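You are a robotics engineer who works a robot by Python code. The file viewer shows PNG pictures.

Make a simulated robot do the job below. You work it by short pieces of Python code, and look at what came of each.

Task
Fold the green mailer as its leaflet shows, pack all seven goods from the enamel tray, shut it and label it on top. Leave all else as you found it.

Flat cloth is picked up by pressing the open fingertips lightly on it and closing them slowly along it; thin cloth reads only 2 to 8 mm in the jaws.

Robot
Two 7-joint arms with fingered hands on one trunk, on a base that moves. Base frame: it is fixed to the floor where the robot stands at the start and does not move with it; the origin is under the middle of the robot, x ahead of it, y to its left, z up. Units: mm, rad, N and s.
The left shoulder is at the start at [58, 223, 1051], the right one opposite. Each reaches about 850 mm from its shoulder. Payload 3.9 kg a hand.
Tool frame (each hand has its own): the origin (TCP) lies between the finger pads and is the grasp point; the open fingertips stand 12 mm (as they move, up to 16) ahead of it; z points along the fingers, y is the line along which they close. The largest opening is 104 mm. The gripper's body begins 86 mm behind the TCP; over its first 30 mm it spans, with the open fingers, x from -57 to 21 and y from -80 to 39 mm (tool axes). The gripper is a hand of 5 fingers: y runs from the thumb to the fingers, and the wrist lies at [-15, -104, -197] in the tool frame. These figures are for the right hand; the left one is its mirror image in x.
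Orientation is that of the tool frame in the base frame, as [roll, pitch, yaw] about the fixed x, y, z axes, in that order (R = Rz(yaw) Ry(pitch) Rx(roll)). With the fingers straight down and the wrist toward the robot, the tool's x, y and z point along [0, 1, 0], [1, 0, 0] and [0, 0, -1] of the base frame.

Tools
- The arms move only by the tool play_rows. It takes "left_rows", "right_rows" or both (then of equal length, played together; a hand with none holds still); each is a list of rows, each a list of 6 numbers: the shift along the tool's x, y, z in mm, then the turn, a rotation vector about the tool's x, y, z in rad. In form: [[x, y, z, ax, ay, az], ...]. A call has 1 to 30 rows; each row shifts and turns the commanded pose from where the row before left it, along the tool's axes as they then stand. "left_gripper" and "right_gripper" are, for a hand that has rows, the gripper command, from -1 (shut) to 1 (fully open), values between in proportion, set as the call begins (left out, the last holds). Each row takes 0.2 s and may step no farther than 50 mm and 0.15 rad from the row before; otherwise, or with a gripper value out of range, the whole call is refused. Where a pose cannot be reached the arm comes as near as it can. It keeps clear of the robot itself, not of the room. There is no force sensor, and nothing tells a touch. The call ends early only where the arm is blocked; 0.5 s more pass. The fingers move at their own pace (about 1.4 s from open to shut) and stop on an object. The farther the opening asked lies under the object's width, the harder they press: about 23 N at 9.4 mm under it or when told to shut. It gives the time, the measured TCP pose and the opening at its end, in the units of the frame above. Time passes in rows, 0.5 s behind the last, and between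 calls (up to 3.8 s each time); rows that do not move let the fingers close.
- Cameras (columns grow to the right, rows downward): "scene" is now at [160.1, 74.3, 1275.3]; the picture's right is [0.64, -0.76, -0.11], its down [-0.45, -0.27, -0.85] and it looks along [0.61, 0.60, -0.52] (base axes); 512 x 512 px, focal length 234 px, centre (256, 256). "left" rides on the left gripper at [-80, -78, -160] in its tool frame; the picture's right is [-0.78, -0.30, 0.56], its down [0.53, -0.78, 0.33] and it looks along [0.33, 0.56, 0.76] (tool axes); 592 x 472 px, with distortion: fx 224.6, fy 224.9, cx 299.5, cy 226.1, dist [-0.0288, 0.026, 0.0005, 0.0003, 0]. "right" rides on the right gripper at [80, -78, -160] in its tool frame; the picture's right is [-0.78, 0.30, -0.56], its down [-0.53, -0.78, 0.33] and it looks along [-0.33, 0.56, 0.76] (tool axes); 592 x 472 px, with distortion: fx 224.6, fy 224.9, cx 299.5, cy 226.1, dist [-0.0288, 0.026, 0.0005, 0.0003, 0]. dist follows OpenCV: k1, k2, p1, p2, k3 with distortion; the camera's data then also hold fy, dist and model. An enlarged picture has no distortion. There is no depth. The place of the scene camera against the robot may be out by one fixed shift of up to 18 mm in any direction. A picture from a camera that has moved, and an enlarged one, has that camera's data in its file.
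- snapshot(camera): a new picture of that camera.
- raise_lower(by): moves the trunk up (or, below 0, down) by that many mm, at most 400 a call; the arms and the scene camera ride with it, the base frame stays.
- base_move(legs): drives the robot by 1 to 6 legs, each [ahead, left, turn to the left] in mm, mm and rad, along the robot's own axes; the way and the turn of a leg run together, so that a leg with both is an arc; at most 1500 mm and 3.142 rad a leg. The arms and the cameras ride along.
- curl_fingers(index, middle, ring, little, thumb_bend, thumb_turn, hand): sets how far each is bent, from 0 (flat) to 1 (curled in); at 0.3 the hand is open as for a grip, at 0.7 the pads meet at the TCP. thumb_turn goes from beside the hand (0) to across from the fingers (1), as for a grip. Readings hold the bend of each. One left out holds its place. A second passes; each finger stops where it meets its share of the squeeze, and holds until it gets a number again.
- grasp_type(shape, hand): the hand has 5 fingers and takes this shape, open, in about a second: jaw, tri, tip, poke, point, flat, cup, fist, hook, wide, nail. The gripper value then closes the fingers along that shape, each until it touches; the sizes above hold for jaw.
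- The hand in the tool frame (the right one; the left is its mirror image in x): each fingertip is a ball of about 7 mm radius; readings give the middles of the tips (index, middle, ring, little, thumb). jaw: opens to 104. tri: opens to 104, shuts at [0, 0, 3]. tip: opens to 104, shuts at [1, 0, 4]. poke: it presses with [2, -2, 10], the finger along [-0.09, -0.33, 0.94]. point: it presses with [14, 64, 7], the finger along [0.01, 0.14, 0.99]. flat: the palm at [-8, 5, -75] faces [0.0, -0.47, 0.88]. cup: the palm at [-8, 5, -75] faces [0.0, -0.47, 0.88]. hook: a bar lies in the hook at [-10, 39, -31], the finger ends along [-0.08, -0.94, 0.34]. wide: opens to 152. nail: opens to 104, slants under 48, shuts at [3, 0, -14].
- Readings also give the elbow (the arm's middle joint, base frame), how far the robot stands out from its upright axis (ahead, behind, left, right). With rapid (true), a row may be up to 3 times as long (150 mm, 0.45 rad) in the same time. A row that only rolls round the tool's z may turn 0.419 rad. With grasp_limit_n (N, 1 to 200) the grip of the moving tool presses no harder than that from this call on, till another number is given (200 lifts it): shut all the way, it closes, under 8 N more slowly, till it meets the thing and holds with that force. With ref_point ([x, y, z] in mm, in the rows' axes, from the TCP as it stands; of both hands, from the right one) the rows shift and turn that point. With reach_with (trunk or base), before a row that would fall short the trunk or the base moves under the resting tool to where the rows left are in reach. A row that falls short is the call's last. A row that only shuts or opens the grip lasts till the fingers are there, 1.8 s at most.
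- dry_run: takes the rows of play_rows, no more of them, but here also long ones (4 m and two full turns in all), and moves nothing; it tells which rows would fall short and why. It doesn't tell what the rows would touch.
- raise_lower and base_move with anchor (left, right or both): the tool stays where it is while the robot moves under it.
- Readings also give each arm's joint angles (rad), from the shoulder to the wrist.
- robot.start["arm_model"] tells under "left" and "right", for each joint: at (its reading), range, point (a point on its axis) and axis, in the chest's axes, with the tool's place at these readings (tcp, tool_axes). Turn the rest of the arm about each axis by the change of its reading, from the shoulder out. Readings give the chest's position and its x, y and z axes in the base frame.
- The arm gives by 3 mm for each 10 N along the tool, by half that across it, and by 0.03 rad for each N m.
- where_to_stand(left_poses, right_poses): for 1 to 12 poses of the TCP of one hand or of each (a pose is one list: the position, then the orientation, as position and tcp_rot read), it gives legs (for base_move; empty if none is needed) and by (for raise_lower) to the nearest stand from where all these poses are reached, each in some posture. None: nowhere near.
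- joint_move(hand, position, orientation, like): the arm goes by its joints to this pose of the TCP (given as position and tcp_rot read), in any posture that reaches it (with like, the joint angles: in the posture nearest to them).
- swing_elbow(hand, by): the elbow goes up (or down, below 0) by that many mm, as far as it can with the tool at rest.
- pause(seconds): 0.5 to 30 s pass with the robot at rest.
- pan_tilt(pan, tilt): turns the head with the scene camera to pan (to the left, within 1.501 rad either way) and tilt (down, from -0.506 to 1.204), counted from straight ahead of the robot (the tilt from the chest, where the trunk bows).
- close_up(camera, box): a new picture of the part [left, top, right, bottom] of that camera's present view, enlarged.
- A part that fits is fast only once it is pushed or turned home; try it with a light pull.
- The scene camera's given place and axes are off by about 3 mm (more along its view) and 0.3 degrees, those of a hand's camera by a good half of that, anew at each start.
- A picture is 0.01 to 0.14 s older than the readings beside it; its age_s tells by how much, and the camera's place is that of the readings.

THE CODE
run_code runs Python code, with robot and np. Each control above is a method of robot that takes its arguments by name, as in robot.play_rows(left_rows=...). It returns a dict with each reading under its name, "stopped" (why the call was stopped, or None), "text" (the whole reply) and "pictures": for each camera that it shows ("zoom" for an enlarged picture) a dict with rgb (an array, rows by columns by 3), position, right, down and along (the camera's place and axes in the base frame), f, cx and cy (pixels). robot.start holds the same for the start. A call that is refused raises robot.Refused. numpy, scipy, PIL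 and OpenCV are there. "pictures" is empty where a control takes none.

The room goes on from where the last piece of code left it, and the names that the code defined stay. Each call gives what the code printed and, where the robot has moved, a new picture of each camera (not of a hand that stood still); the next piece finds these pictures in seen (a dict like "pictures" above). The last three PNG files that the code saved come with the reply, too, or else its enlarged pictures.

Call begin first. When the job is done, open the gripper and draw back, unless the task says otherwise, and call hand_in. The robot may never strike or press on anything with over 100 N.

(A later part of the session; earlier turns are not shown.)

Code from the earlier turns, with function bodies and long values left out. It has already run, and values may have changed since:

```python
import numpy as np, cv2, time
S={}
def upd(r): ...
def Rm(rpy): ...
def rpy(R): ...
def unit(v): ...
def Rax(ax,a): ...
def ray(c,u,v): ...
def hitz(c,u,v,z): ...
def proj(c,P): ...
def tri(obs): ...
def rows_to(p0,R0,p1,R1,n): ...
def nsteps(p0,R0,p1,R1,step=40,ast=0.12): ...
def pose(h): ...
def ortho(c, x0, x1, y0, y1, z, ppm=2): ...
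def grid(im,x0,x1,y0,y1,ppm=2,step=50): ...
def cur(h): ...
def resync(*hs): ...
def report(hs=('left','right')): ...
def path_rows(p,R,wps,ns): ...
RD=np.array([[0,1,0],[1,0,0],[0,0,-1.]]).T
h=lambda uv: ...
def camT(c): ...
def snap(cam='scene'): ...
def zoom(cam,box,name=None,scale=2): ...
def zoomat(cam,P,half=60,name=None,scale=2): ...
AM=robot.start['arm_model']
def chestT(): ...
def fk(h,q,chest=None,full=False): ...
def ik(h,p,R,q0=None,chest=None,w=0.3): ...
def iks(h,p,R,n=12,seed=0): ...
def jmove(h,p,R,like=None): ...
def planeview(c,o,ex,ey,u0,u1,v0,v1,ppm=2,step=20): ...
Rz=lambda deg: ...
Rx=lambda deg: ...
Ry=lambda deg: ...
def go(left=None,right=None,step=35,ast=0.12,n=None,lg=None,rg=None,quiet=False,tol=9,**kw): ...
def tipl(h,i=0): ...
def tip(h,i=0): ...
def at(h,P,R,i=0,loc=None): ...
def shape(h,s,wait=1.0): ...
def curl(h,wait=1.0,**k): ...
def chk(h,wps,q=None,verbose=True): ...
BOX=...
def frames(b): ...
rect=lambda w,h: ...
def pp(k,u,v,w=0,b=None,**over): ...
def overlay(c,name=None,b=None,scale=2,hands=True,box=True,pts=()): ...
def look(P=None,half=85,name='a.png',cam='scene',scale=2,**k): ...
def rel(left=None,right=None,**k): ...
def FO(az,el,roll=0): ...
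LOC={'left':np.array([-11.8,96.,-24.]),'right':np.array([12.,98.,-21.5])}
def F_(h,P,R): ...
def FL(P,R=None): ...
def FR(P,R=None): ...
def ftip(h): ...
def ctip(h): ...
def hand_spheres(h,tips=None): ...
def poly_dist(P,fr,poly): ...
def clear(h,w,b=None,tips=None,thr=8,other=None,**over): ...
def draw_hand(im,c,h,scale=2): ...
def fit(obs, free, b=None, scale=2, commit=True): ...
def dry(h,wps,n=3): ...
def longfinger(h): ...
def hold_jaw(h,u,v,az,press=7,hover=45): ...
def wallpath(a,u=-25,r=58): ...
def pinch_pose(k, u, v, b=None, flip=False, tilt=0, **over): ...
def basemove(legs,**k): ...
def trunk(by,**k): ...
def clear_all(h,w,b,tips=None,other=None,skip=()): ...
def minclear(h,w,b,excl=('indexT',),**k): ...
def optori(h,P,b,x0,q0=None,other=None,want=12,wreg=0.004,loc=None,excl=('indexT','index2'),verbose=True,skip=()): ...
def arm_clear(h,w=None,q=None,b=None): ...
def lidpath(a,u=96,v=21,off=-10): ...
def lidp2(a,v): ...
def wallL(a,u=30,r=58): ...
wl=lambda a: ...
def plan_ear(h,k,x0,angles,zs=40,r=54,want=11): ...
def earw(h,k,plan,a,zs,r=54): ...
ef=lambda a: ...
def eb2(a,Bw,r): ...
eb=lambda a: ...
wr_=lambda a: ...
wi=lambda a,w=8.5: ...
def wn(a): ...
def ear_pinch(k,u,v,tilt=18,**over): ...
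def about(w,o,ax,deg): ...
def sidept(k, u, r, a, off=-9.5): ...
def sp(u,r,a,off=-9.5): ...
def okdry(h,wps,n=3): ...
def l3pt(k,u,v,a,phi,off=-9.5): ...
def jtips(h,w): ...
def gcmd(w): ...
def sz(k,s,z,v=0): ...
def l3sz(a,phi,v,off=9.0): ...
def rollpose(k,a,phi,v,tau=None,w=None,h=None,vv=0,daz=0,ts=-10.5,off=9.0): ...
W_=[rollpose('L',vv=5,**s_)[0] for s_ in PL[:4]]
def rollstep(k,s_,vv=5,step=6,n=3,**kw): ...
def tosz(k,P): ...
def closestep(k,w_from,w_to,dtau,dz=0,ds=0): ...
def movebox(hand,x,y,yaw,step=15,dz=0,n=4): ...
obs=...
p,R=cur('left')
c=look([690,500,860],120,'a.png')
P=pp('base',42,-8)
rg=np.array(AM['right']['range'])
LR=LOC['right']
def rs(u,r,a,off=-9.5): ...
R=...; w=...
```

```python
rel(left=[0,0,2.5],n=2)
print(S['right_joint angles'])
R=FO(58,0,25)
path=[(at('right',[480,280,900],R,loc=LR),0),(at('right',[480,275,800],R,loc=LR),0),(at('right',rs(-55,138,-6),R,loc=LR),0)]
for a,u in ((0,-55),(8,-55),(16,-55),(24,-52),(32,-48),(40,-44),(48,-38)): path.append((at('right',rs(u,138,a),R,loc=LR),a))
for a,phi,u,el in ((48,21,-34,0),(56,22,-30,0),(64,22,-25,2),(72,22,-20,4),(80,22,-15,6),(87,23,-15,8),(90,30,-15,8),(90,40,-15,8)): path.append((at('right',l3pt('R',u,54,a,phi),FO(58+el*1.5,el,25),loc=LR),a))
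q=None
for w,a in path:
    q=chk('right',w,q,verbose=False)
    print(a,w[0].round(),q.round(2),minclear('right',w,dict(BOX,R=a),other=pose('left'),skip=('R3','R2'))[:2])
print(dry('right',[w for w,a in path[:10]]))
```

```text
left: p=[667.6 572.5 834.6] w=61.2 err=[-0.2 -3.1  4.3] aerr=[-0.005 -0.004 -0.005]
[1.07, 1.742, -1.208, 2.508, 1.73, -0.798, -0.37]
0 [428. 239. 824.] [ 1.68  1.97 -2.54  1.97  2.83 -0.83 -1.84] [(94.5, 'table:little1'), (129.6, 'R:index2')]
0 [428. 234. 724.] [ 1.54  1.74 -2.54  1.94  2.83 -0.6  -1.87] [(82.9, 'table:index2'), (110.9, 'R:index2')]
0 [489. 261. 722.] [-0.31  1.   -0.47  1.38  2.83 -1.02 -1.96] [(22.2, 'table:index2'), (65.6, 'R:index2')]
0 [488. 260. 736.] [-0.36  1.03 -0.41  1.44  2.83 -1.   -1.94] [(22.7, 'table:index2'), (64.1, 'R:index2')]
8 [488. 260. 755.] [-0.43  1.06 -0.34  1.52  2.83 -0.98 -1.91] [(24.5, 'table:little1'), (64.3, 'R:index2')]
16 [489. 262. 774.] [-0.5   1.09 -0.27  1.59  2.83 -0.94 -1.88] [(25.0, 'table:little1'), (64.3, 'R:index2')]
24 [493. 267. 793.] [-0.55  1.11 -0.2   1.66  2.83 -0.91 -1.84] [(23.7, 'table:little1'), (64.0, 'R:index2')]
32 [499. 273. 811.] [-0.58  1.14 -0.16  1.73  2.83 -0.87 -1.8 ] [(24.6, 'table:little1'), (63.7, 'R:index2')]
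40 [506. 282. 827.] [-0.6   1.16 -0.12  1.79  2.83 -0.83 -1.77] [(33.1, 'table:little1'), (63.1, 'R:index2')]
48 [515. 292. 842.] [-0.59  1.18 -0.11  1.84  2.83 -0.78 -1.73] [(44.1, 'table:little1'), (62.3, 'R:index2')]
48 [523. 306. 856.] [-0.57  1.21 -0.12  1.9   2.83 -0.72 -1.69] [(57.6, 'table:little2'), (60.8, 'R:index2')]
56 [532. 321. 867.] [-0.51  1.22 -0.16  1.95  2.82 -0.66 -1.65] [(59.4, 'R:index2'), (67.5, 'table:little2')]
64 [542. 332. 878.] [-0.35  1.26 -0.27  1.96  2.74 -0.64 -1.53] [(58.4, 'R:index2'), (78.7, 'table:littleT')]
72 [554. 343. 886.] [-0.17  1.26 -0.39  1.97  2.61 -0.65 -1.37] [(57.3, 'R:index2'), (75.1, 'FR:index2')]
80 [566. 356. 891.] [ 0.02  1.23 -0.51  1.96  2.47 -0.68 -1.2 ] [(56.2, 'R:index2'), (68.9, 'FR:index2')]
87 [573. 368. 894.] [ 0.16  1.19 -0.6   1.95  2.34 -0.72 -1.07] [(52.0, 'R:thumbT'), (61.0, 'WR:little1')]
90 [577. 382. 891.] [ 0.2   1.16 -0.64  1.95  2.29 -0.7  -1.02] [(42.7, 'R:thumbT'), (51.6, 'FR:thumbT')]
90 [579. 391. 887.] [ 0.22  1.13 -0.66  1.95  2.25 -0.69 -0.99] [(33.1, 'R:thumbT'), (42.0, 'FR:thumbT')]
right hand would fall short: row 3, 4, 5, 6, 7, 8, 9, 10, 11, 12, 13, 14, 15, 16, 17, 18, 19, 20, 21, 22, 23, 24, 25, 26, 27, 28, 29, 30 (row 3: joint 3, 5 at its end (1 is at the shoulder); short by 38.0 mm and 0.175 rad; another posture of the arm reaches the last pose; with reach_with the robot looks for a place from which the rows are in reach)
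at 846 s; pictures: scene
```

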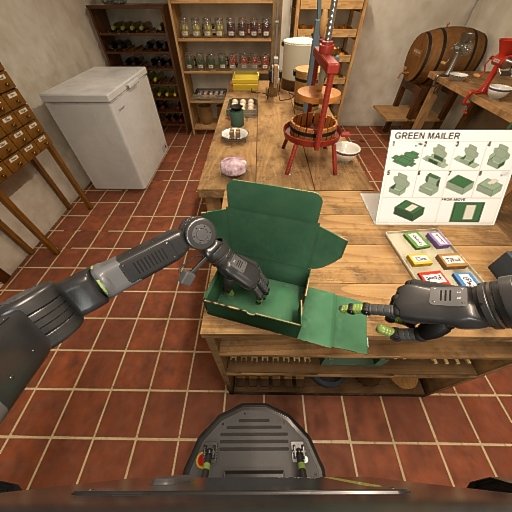

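```python
R=FO(45,0,0)
path=[(at('right',[490,285,930],R,loc=LR),0),(at('right',[485,275,800],R,loc=LR),0),(at('right',rs(-55,138,-6),R,loc=LR),0)]
for a,u in ((0,-55),(8,-55),(16,-55),(24,-52),(32,-48),(40,-44),(48,-38)): path.append((at('right',rs(u,138,a),R,loc=LR),a))
for a,phi,u in ((48,21,-34),(56,22,-30),(64,22,-25),(72,22,-20),(80,22,-15),(87,23,-15),(90,30,-15),(90,40,-15)): path.append((at('right',l3pt('R',u,54,a,phi),R,loc=LR),a))
sol=[s for s in iks('right',*path[0][0],n=16) if s[1][5]>0]
for s in sol: print(round(s[0],2),s[1].round(2),s[2].round())
q=max(sol,key=lambda s:s[0])[1]; q00=q.copy()
for w,a in path:
    q=chk('right',w,q,verbose=False)
    print(a,w[0].round(),q.round(2),minclear('right',w,dict(BOX,R=a),other=pose('left'),skip=('R3','R2'))[:2])
```

```text
0.48 [ 0.52  1.7  -1.84  2.03  0.83  0.92 -0.1 ] [ 251.   -5. 1222.]
0.13 [-1.02  0.58  0.55  2.03 -0.8   0.9   1.32] [  45.  133. 1053.]
0.03 [ 1.36  1.83 -2.54  2.03  0.58  0.79  0.11] [ 194.    2. 1204.]
0.13 [-1.02  0.58  0.55  2.03 -0.79  0.9   1.32] [  45.  133. 1054.]
0.03 [-1.12  0.72  0.5   2.03 -0.58  0.79  1.14] [  57.   98. 1088.]
0 [454. 232. 852.] [ 0.52  1.7  -1.84  2.03  0.83  0.92 -0.1 ] [(116.6, 'table:ring1'), (142.2, 'R:index2')]
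0 [449. 222. 722.] [ 0.37  1.31 -1.86  1.57  0.92  1.12 -0.16] [(80.3, 'table:index2'), (108.1, 'R:index2')]
0 [505. 250. 719.] [ 0.47  1.26 -1.82  1.59  0.95  0.97 -0.12] [(24.6, 'table:index2'), (64.6, 'R:index2')]
0 [505. 248. 734.] [ 0.48  1.3  -1.82  1.64  0.94  0.95 -0.12] [(25.1, 'table:index2'), (63.1, 'R:index2')]
8 [505. 248. 753.] [ 0.5   1.36 -1.81  1.71  0.93  0.93 -0.12] [(27.5, 'table:index2'), (63.3, 'R:index2')]
16 [505. 251. 772.] [ 0.51  1.41 -1.8   1.79  0.93  0.89 -0.12] [(35.8, 'table:little1'), (63.3, 'R:index2')]
24 [510. 255. 791.] [ 0.54  1.45 -1.79  1.86  0.93  0.85 -0.12] [(37.2, 'table:little1'), (63.2, 'R:index2')]
32 [516. 262. 808.] [ 0.56  1.49 -1.77  1.92  0.94  0.8  -0.12] [(41.8, 'table:ring1'), (62.9, 'R:index2')]
40 [522. 270. 825.] [ 0.58  1.52 -1.75  1.98  0.95  0.74 -0.12] [(49.9, 'table:ring1'), (62.4, 'R:index2')]
48 [532. 281. 840.] [ 0.61  1.54 -1.72  2.04  0.98  0.68 -0.13] [(59.3, 'table:ring1'), (61.7, 'R:index2')]
48 [540. 294. 854.] [ 0.63  1.54 -1.7   2.1   1.03  0.62 -0.17] [(60.5, 'R:index2'), (68.6, 'table:thumb2')]
56 [548. 310. 865.] [ 0.65  1.53 -1.68  2.14  1.1   0.56 -0.23] [(59.2, 'R:index2'), (70.9, 'table:thumb1')]
64 [558. 325. 873.] [ 0.67  1.51 -1.65  2.18  1.2   0.51 -0.3 ] [(56.9, 'R:thumbT'), (72.2, 'table:thumb1')]
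72 [568. 342. 879.] [ 0.68  1.47 -1.63  2.2   1.31  0.46 -0.41] [(49.6, 'R:thumbT'), (72.9, 'table:thumb1')]
80 [578. 359. 882.] [ 0.69  1.43 -1.6   2.22  1.45  0.43 -0.53] [(42.1, 'R:thumbT'), (61.9, 'FR:thumbT')]
87 [583. 376. 882.] [ 0.7   1.38 -1.59  2.23  1.6   0.41 -0.68] [(34.4, 'R:thumbT'), (46.0, 'FR:thumbT')]
90 [587. 390. 880.] [ 0.7   1.33 -1.59  2.23  1.71  0.41 -0.8 ] [(24.7, 'R:thumbT'), (33.0, 'FR:thumbT')]
90 [589. 398. 875.] [ 0.7   1.3  -1.6   2.22  1.76  0.42 -0.86] [(15.0, 'R:thumbT'), (23.3, 'FR:thumbT')]
at 846 s; pictures: none, as the robot has not moved
```

```python
def jcheck(h,q1,n=8,other=None):
    q0=np.array(S[h+'_joint angles']); out=[]
    for t in np.linspace(0,1,n+1):
        w=fk(h,q0+(q1-q0)*t); out.append(minclear(h,w,BOX,excl=(),other=other)[0])
    print(out); return min(o[0] for o in out)
assert jcheck('right',q00,other=pose('left'))>40
jmove('right',*path[0][0],like=q00)
okdry('right',[w for w,a in path[1:10]])
go(right=[w for w,a in path[1:3]],step=25)
print(tip('right'),tipl('right'))
go(right=[w for w,a in path[3:9]],step=12)
bb=dict(BOX,R=33,R2=10,R3=10)
c=look([650,450,860],120,'a.png',b=bb)
```

```text
[(117.9, 'F:indexT'), (113.8, 'FR:indexT'), (90.7, 'WR:indexT'), (75.9, 'WR:indexT'), (79.9, 'WR:indexT'), (79.1, 'R3:thumb2'), (71.1, 'R3:thumb2'), (72.9, 'R3:thumbT'), (97.9, 'R3:thumbT')]
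right: p=[454.3 231.6 852. ] w=50.8 err=[ 0.  -0.7  0.5] aerr=[-0.002  0.001 -0.001]
None [0.494, 1.707, -1.82, 2.032, 0.831, 0.93, -0.091]
right: p=[505.5 251.8 720.9] w=50.8 err=[0.4 1.8 1.5] aerr=[-0.002  0.001  0.001]
[539.075 302.123 800.105] [ 11.7  96.  -24.2]
right: p=[521.8 270.1 824.4] w=47.2 err=[-0.5 -0.3 -0.3] aerr=[-0.001 -0.002 -0.   ]
at 855 s; pictures: scene, right, a.png
```

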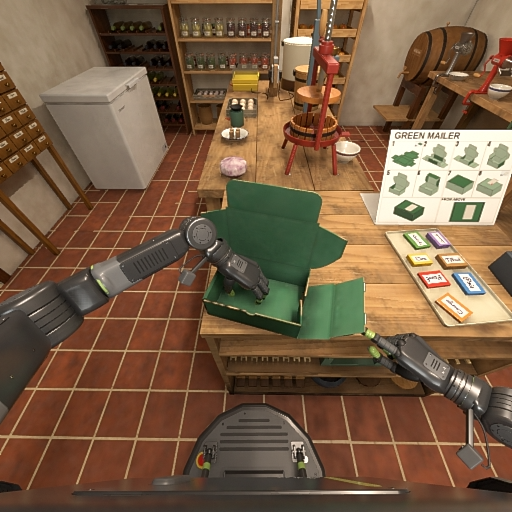

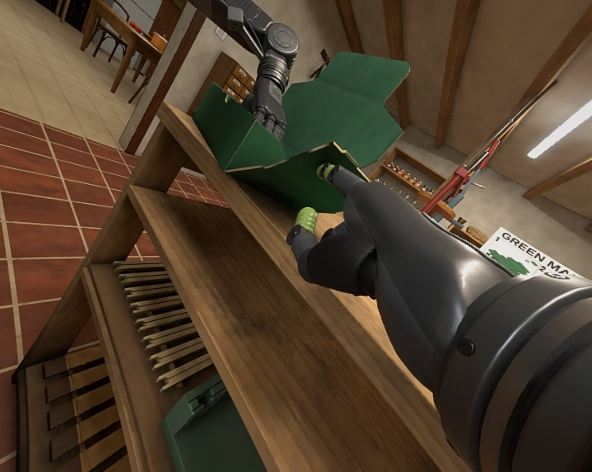

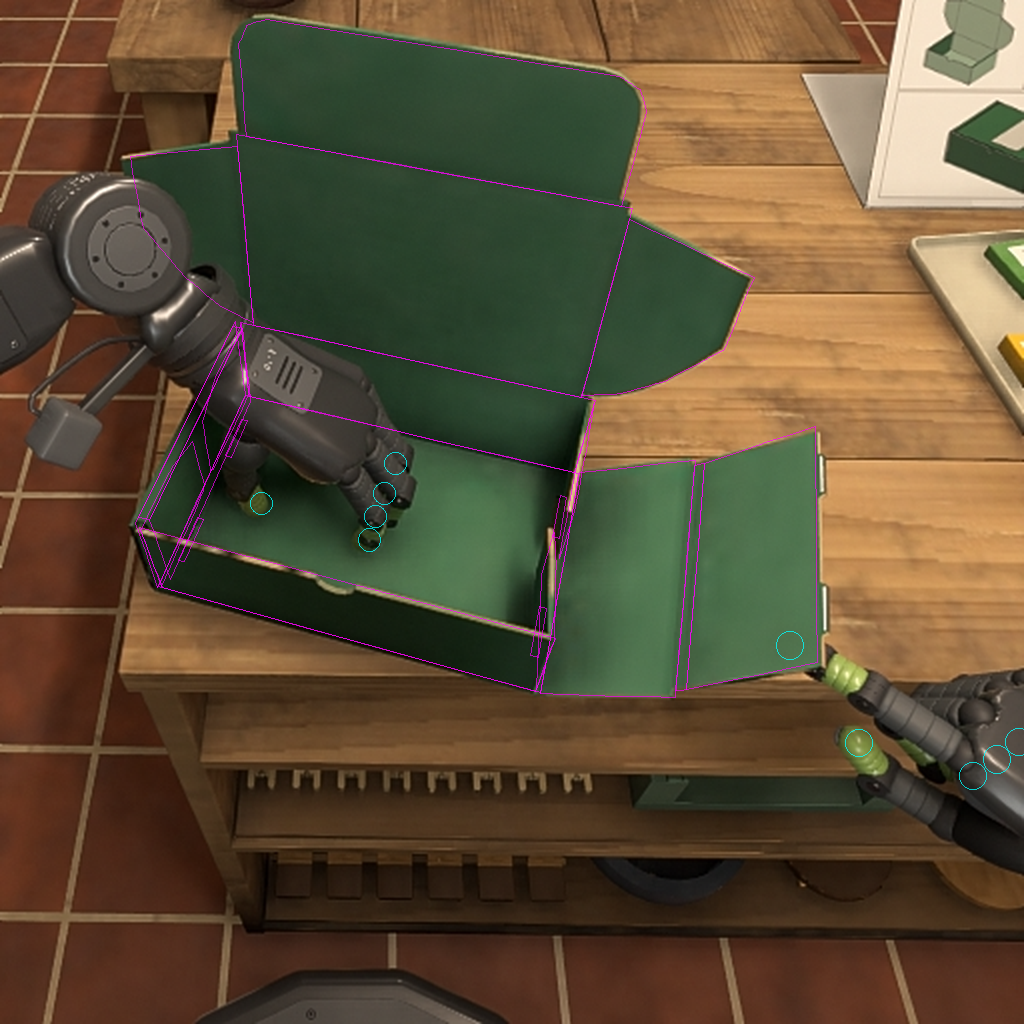

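```python
okdry('right',[w for w,a in path[9:]])
go(right=[w for w,a in path[9:]],step=12)
bb=dict(BOX,R=90,R2=18,R3=18)
c=look([650,450,880],100,'a.png',b=bb)
R=cur('right')[1]
wps=[at('right',l3pt('R',-15,54,a,phi),R,loc=LR) for a,phi in ((88,25),(80,18),(72,12),(64,6),(56,0),(45,0))]
go(right=wps,step=12)
p,R=cur('right'); go(right=(p+np.array([-35,-45,10]),R))
BOX.update(R=59.5,R2=3,R3=3)
c=look([650,450,880],100,'b.png')
```

```text
right: p=[589.2 399.1 876.4] w=55.0 err=[0.  0.7 1. ] aerr=[ 0.004 -0.003  0.003]
right: p=[551.7 268.4 837. ] w=51.5 err=[-0.4 -0.5  2.1] aerr=[ 0.002 -0.     0.004]
right: p=[517.5 225.3 844.6] w=51.5 err=[ 0.4  1.4 -0.3] aerr=[ 0.002 -0.     0.004]
at 864 s; pictures: scene, right, a.png, b.png
```

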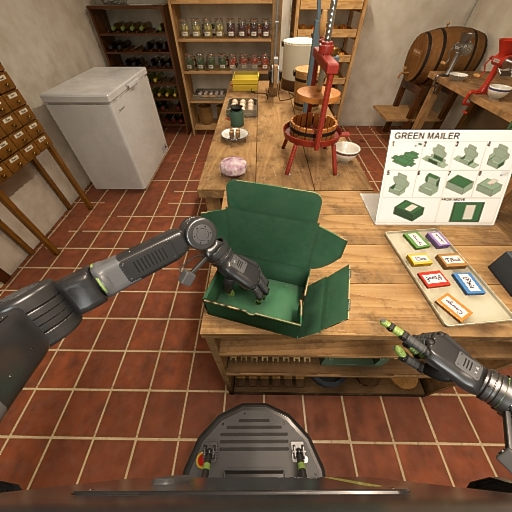

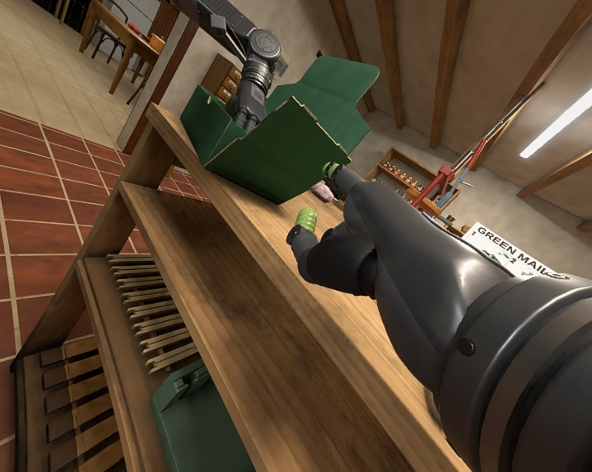

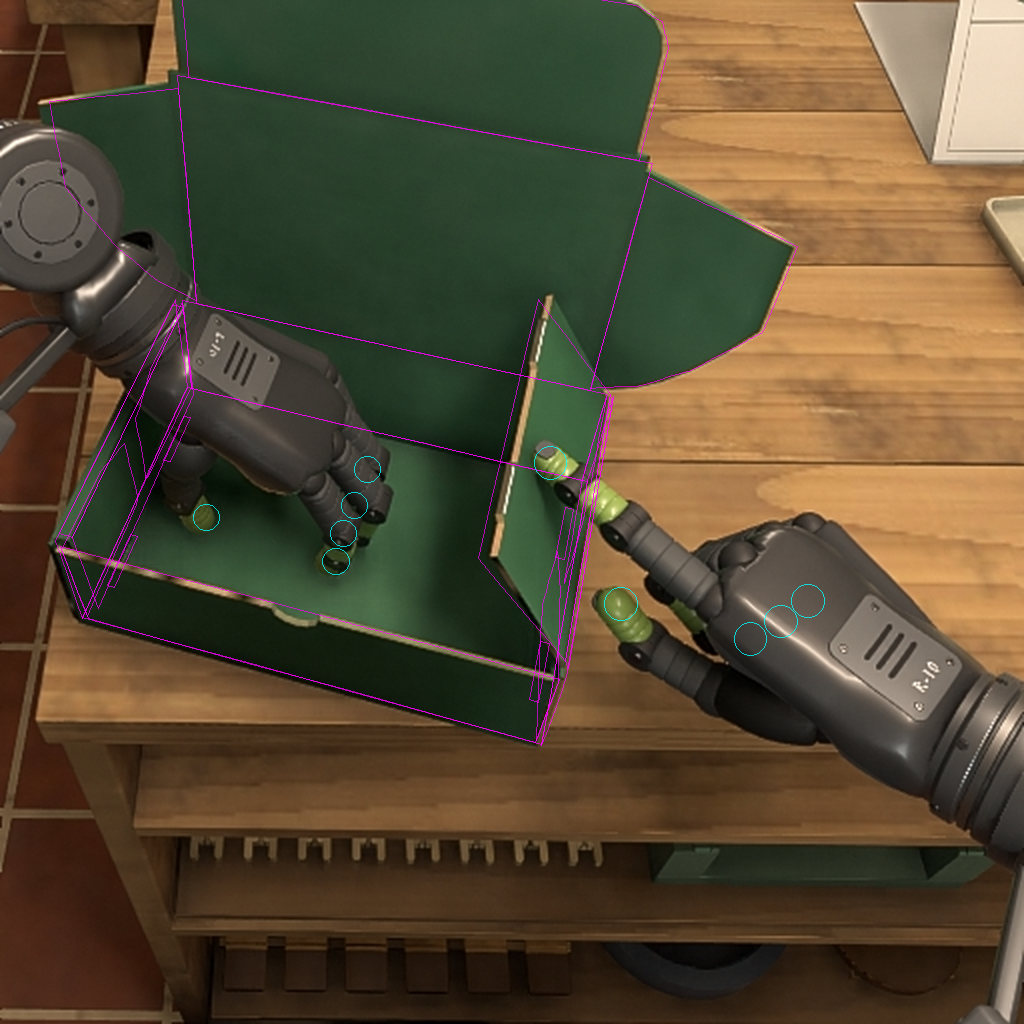

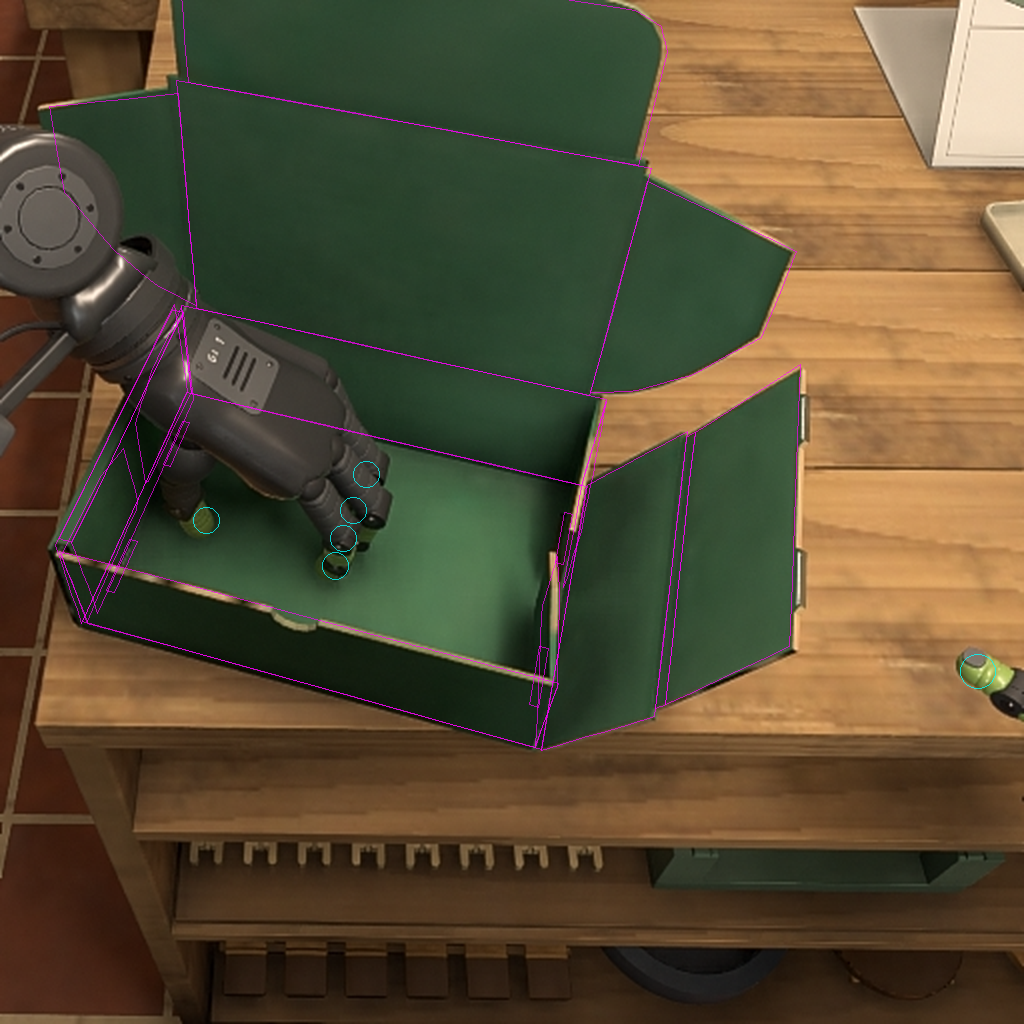

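```python
PR=[dict(a=48,phi=6,v=58,tau=42,w=104,daz=0),dict(a=60,phi=8,v=58,tau=42,w=104),dict(a=75,phi=16,v=56,tau=40,w=104),dict(a=90,phi=26,v=54,tau=36,w=104),
    dict(a=90,phi=45,v=53,tau=30,w=82),dict(a=90,phi=60,v=52,tau=26,w=66),dict(a=90,phi=75,v=51,tau=26,w=61),dict(a=90,phi=90,v=51,h=62),dict(a=90,phi=105,v=52,h=58),dict(a=90,phi=120,v=54,h=51),dict(a=90,phi=138,v=58,h=39),dict(a=90,phi=150,v=60,h=31),dict(a=90,phi=160,v=59,h=29)]
q=np.array([0.5,1.0,-0.5,1.5,2.4,-1.2,-1.6]); 
for i,s_ in enumerate(PR):
    w_,ww,tau,f=rollpose('R',vv=0,**s_); b=dict(BOX,R=max(s_['a'],59),R2=s_['phi']/2,R3=s_['phi']/2)
    q=chk('right',w_,q,verbose=False); e=np.linalg.norm(fk('right',q)[0]-w_[0])
    if i==0: q00=q.copy()
    print(s_['a'],s_['phi'],'w %.0f tau %.0f'%(ww,tau),w_[0].round(),'e %.1f'%e,q.round(2),minclear('right',w_,b,tips=jtips('right',ww),other=pose('left'),excl=(),skip=('R','R2','R3','FR','BR')))
print(minclear('left',pose('left'),dict(BOX,R=90,R2=50,R3=50),excl=(),skip=('base','L','L2','L3','FL','BL')))
```

```text
48 6 w 104 tau 42 [591. 280. 890.] e 0.0 [-0.06  1.23 -0.38  1.71  2.73 -0.99 -1.9 ] [(20.8, 'table:thumbT'), (67.1, 'WR:littleT'), (112.6, 'B:ringT')]
60 8 w 104 tau 42 [598. 305. 909.] e 0.0 [-0.01  1.24 -0.4   1.79  2.7  -0.91 -1.83] [(40.0, 'table:thumbT'), (45.4, 'WR:littleT'), (95.0, 'lid:ringT')]
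75 16 w 104 tau 40 [610. 345. 925.] e 0.0 [ 0.14  1.21 -0.5   1.89  2.56 -0.78 -1.65] [(34.5, 'WR:little2'), (57.3, 'table:thumbT'), (63.5, 'lid:ringT')]
90 26 w 104 tau 36 [622. 387. 927.] e 0.0 [ 0.34  1.15 -0.67  1.95  2.32 -0.68 -1.38] [(32.9, 'WR:little1'), (36.2, 'lid:littleT'), (62.8, 'table:thumbT')]
90 45 w 82 tau 30 [628. 409. 929.] e 0.0 [ 0.51  1.11 -0.8   2.    2.05 -0.65 -1.08] [(29.6, 'WR:palm'), (34.3, 'lid:little2'), (63.9, 'tuck:little1')]
90 60 w 66 tau 26 [633. 424. 926.] e 0.0 [ 0.61  1.07 -0.88  2.01  1.86 -0.66 -0.88] [(29.5, 'WR:palm'), (33.5, 'lid:little1'), (53.3, 'tuck:palm')]
90 75 w 61 tau 26 [635. 433. 914.] e 0.0 [ 0.61  1.03 -0.9   1.99  1.83 -0.65 -0.88] [(28.8, 'WR:palm'), (32.5, 'lid:little1'), (53.2, 'B:littleT')]
90 90 w 58 tau 24 [637. 439. 902.] e 0.0 [ 0.63  1.   -0.94  1.98  1.77 -0.65 -0.84] [(28.1, 'WR:palm'), (30.8, 'lid:palm'), (43.5, 'B:littleT')]
90 105 w 56 tau 16 [638. 441. 893.] e 0.0 [ 0.72  0.96 -1.    1.99  1.55 -0.76 -0.61] [(27.7, 'WR:palm'), (27.7, 'lid:palm'), (35.8, 'B:littleT')]
90 120 w 53 tau 10 [638. 441. 882.] e 0.0 [ 0.77  0.92 -1.04  1.99  1.43 -0.86 -0.48] [(27.1, 'lid:palm'), (27.9, 'WR:palm'), (31.2, 'B:littleT')]
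90 138 w 47 tau 4 [637. 438. 867.] e 0.0 [ 0.8   0.88 -1.08  1.97  1.35 -0.93 -0.42] [(26.1, 'lid:palm'), (27.8, 'WR:palm'), (29.6, 'B:little2')]
90 150 w 40 tau 2 [636. 435. 857.] e 0.0 [ 0.81  0.87 -1.1   1.95  1.31 -0.96 -0.4 ] [(25.4, 'base:middleT'), (25.5, 'lid:palm'), (26.2, 'table:thumbT')]
90 160 w 31 tau -2 [635. 431. 854.] e 0.0 [ 0.84  0.84 -1.13  1.95  1.27 -1.03 -0.35] [(20.0, 'base:middleT'), (22.1, 'table:middleT'), (25.2, 'lid:palm')]
[(4.3, 'table:thumbT'), (32.9, 'R3:middle1'), (33.3, 'lid:palm')]
at 864 s; pictures: none, as the robot has not moved
```

```python
PR[0].update(daz=-6,tau=38); PR[1].update(daz=-6,tau=38); PR[2].update(daz=-3,tau=38)
rel(right=[-10,-10,70]); shape('right','jaw',0); go(right=cur('right'),rg=1,n=3,grasp_limit_n=200)
w_=rollpose('R',vv=0,**PR[0])[0]; w0=(w_[0]+np.array([-25,-45,60]),w_[1])
q00,e=ik('right',*w0,np.array([0.3,1.3,-0.6,1.7,2.5,-1.0,-1.7])); print(q00.round(2),e)
assert jcheck('right',q00,other=pose('left'))>35
jmove('right',*w0,like=q00)
W_=[rollpose('R',vv=0,**s_)[0] for s_ in PR[:4]]
W_=[(W_[0][0]+np.array([-5,-20,5]),W_[0][1])]+W_
okdry('right',W_)
go(right=W_[:2],step=20,quiet=True); go(right=W_[2:],step=10)
bb=dict(BOX,R=90,R2=13,R3=13)
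c=look([650,450,880],100,'a.png',b=bb)
```

```text
right: p=[506.5 213.6 915.9] w=51.5 err=[-0.5 -0.3  1. ] aerr=[ 0.     0.001 -0.   ]
right: p=[508.4 215.  916.6] w=102.5 err=[1.3 1.  1.7] aerr=[ 0.001 -0.002 -0.   ]
[-0.36  1.3   0.13  1.74  2.63 -1.22 -1.7 ] 0.0019498121326126635
[(96.1, 'table:thumbT'), (39.6, 'table:thumbT'), (9.8, 'table:thumbT'), (-2.1, 'table:thumbT'), (-8.2, 'table:thumbT'), (-5.4, 'table:thumbT'), (10.0, 'table:thumbT'), (40.5, 'table:thumbT'), (69.2, 'R3:middleT')]
Traceback (most recent call last):
  File "code139", line 5, in <module>
    assert jcheck('right',q00,other=pose('left'))>35
           ^^^^^^^^^^^^^^^^^^^^^^^^^^^^^^^^^^^^^^^^^
AssertionError
at 867 s; pictures: scene, right
```

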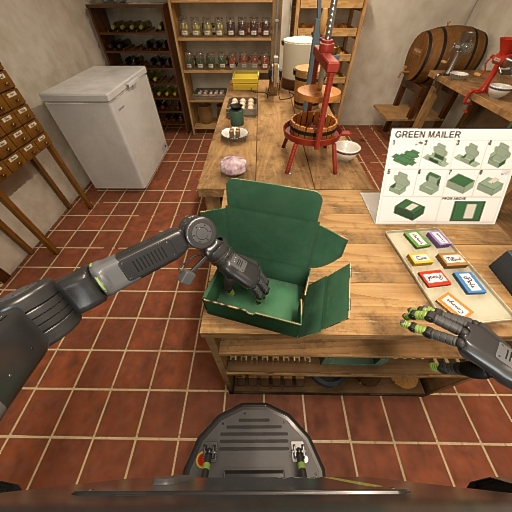

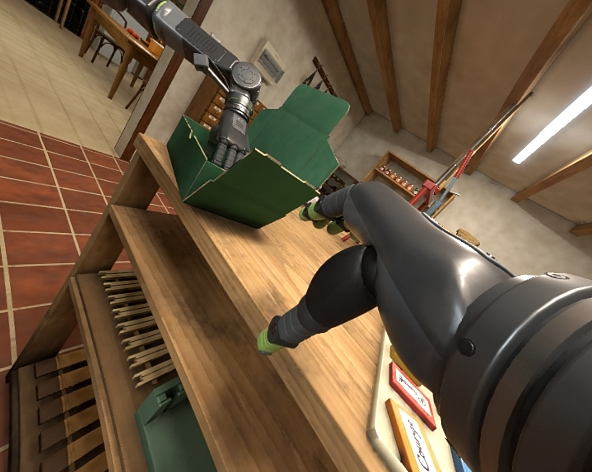

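```python
w1=(np.array([545,250,1010.]),Rz(74)@RD)
q00,e=ik('right',*w1,np.array([0.9,1.5,-1.1,2.3,1.7,-0.9,-0.6])); print(q00.round(2),e)
assert jcheck('right',q00,other=pose('left'))>35
jmove('right',*w1,like=q00)
W_=[rollpose('R',vv=0,**s_)[0] for s_ in PR[:4]]
W_=[(W_[0][0]+np.array([-12,-45,55]),W_[0][1]),(W_[0][0]+np.array([-5,-20,5]),W_[0][1])]+W_
okdry('right',W_)
go(right=W_[:3],step=25,quiet=True); print(S['right_joint angles']); go(right=W_[3:],step=10)
bb=dict(BOX,R=90,R2=13,R3=13)
c=look([650,450,880],100,'a.png',b=bb)
```

```text
[ 1.02  1.65 -1.    2.22  2.06 -1.07 -0.83] 0.0004471513678952152
[(96.1, 'table:thumbT'), (61.0, 'table:thumbT'), (53.0, 'table:thumbT'), (61.9, 'table:thumbT'), (76.0, 'table:thumbT'), (94.9, 'table:thumbT'), (76.3, 'R3:indexT'), (60.0, 'R3:indexT'), (60.2, 'R3:middleT')]
right: p=[ 544.6  250.8 1010. ] w=102.5 err=[-0.4  0.8  0. ] aerr=[-0.003 -0.003 -0.002]
None [1.033, 1.648, -1.042, 2.215, 2.049, -1.058, -0.843]
[0.033, 1.152, -0.339, 1.646, 2.515, -1.136, -1.745]
right: p=[622.6 386.6 927.8] w=102.9 err=[ 0.5 -0.3  0.4] aerr=[ 0.002 -0.001 -0.003]
at 878 s; pictures: scene, right, left, a.png
```

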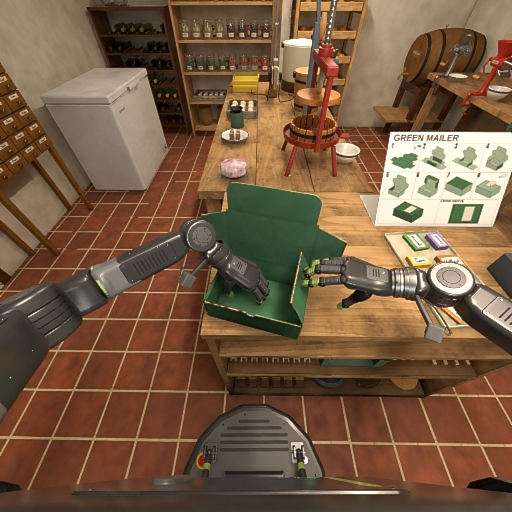

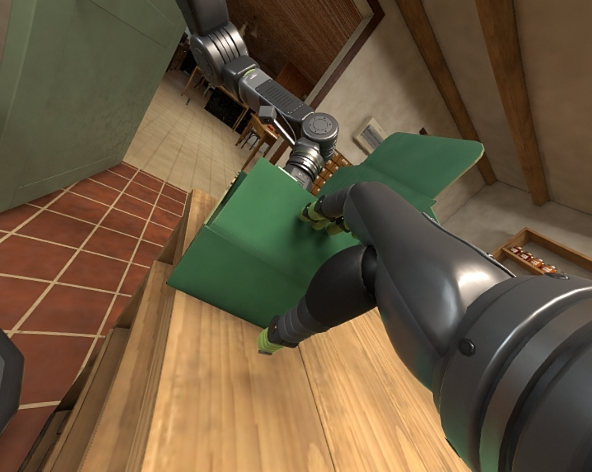

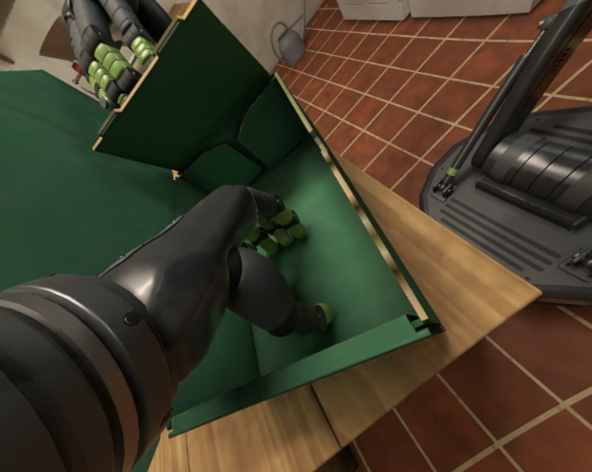

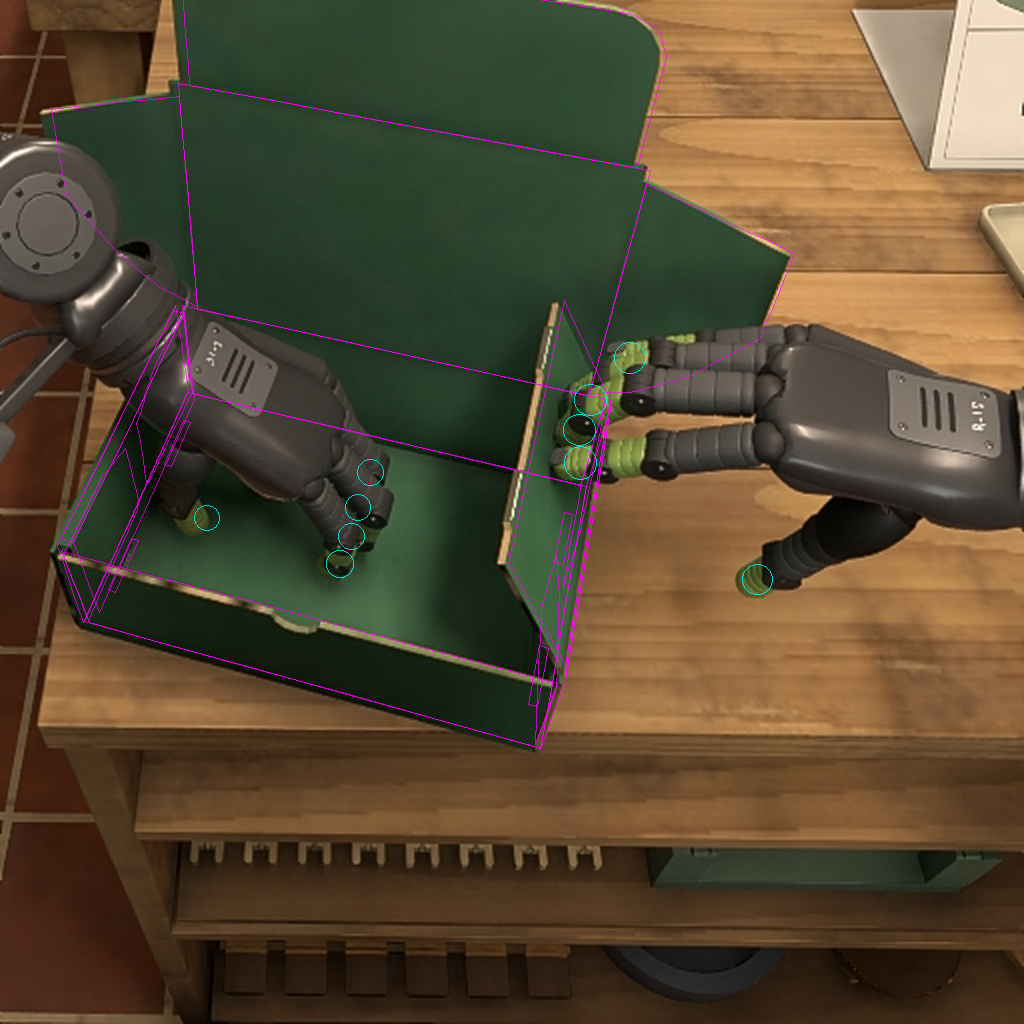

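```python
BOX0=dict(BOX); BOX['y']-=2
for s_ in PR[4:10]: rollstep('R',dict(s_,ts=-10),vv=0)
bb=dict(BOX0,R=90,R2=60,R3=60)
c=look([650,450,880],85,'a.png',b=bb)
c2=zoomat('left',pp('base',-100,0,50),100); overlay(c2,'b.png',b=bb)
c3=zoomat('right',pp('base',-119,0,50),100); overlay(c3,'c.png',b=bb)
```

```text
45 w cmd 82 read 63.4 err [ 0.7 -0.3  2. ]
60 w cmd 66 read 65.6 err [ 0.7 -0.3  0.2]
75 w cmd 61 read 61.5 err [1.  0.2 0.6]
90 w cmd 57 read 57.9 err [ 1.1 -0.3  1.7]
105 w cmd 56 read 55.7 err [ 1.9 -1.1  1.2]
120 w cmd 53 read 53.3 err [2.2 0.4 1.7]
at 885 s; pictures: scene, right, a.png, b.png, c.png
```

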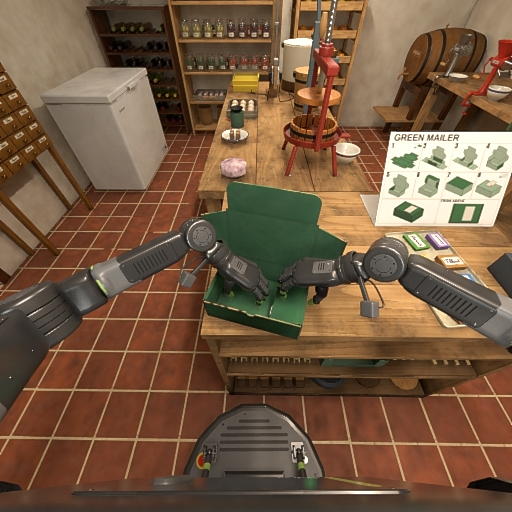

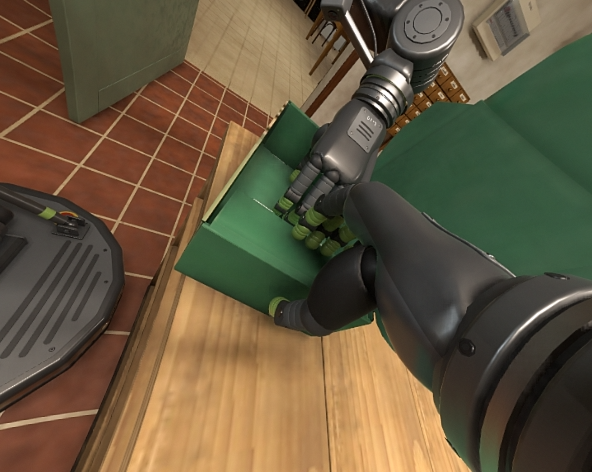

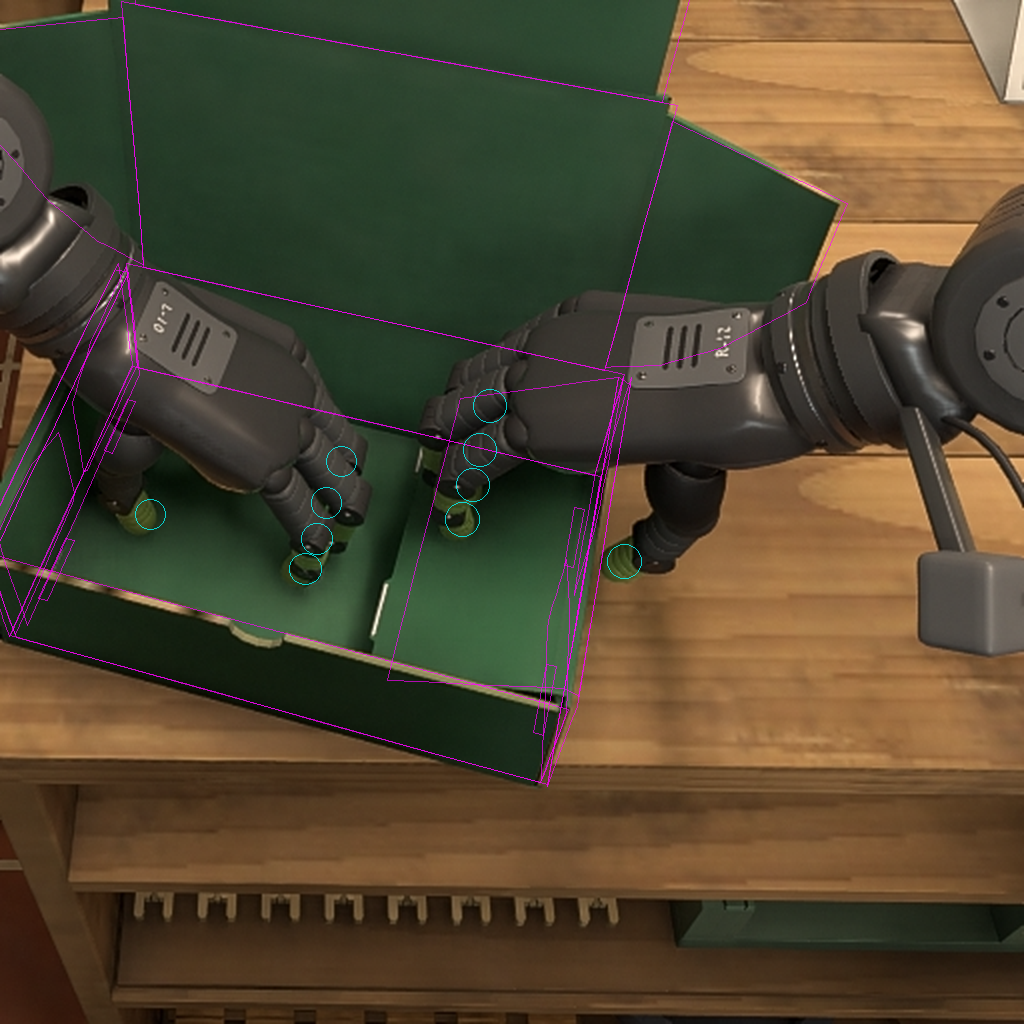

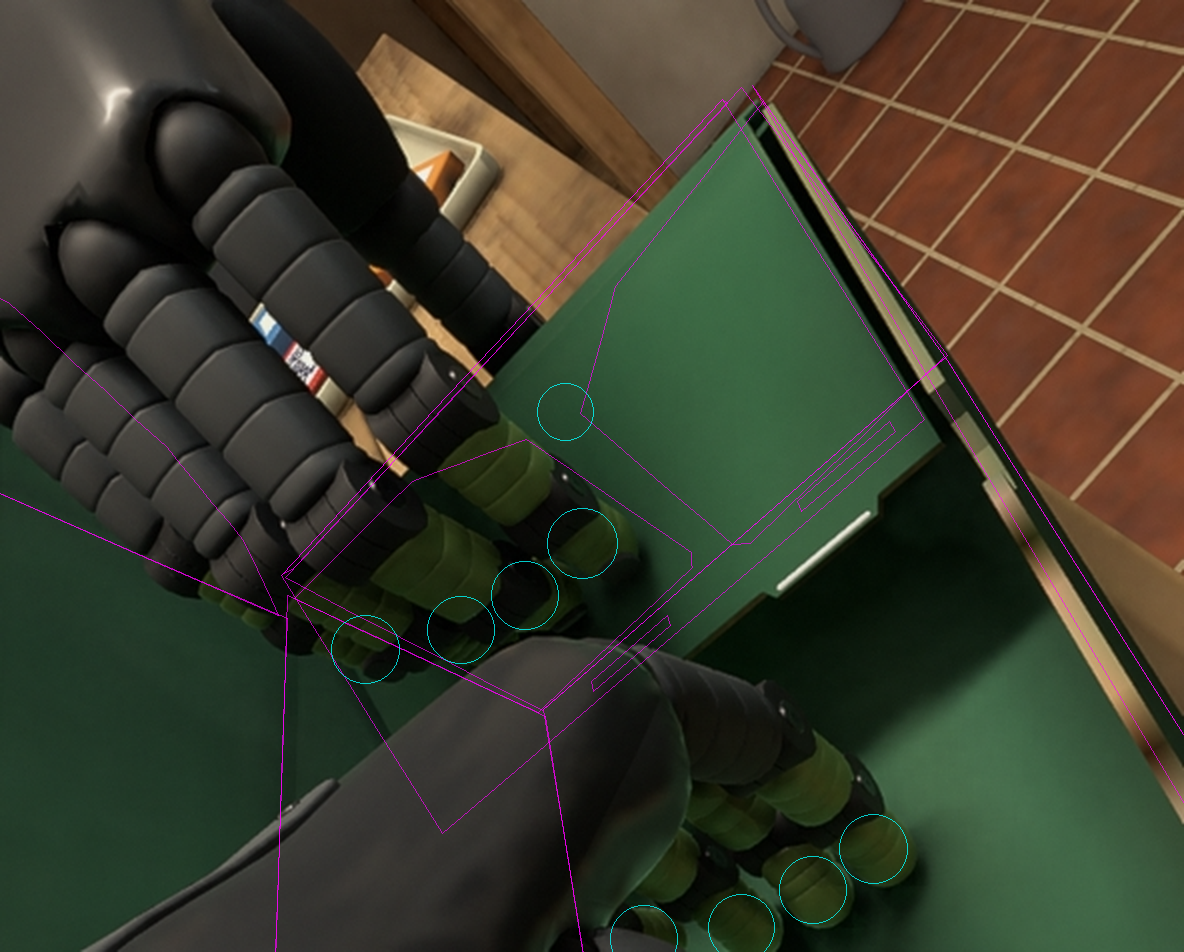

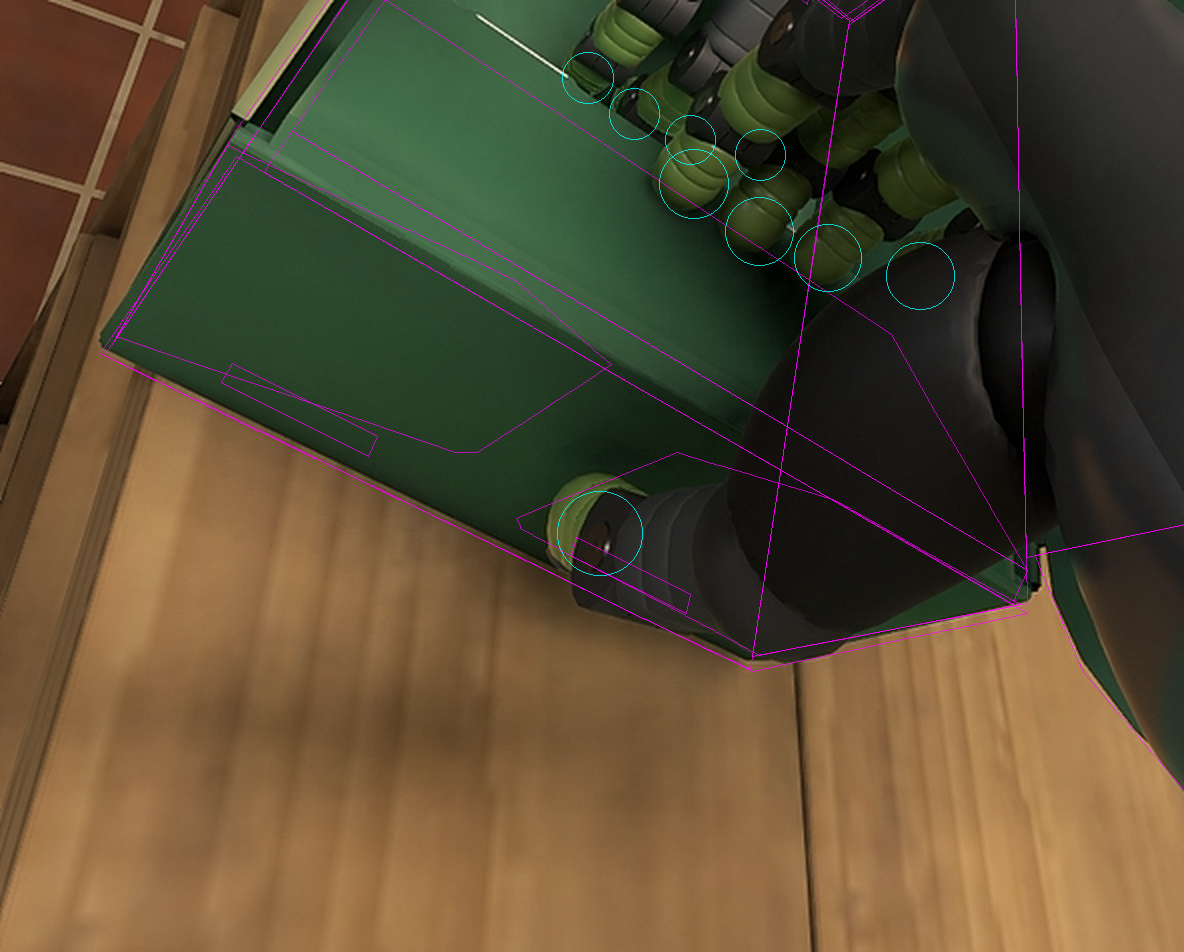

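```python
BOX0['y']+=3; BOX['y']=BOX0['y']-1.5
for s_ in PR[10:]: rollstep('R',dict(s_,ts=-9.5),vv=0,step=5)
w0=rollpose('R',**dict(PR[-1],ts=-9.5))[1]
closestep('R',w0,22,2.5,ds=0.5)
closestep('R',22,16,2.5,ds=1)
closestep('R',16,10,3,ds=1)
c2=zoomat('left',pp('base',-105,0,20),70); overlay(c2,'b.png',box=False,hands=False)
c=look([650,450,880],85,'a.png',b=dict(BOX0,R=90,R2=70,R3=100))
```

```text
138 w cmd 46 read 44.7 err [ 1.4 -0.3  1.5]
150 w cmd 39 read 36.6 err [ 0.3 -1.6  1.5]
160 w cmd 30 read 28.0 err [ 0.6 -2.6  2.5]
w 22 read 24.4 err [ 1.7 -1.9  0.8] [array([27.2, 29.8]), array([27.6, 30.9]), array([-7. , 31.6])]
w 16 read 21.4 err [ 0.5 -0.5  0.7] [array([26.3, 31.2]), array([25.8, 31.3]), array([-9.4, 31.4])]
w 10 read 19.6 err [ 1.2 -0.9 -0.8] [array([21.4, 31.7]), array([21.9, 31.7]), array([-7.9, 30.2])]
at 893 s; pictures: scene, right, b.png, a.png
```

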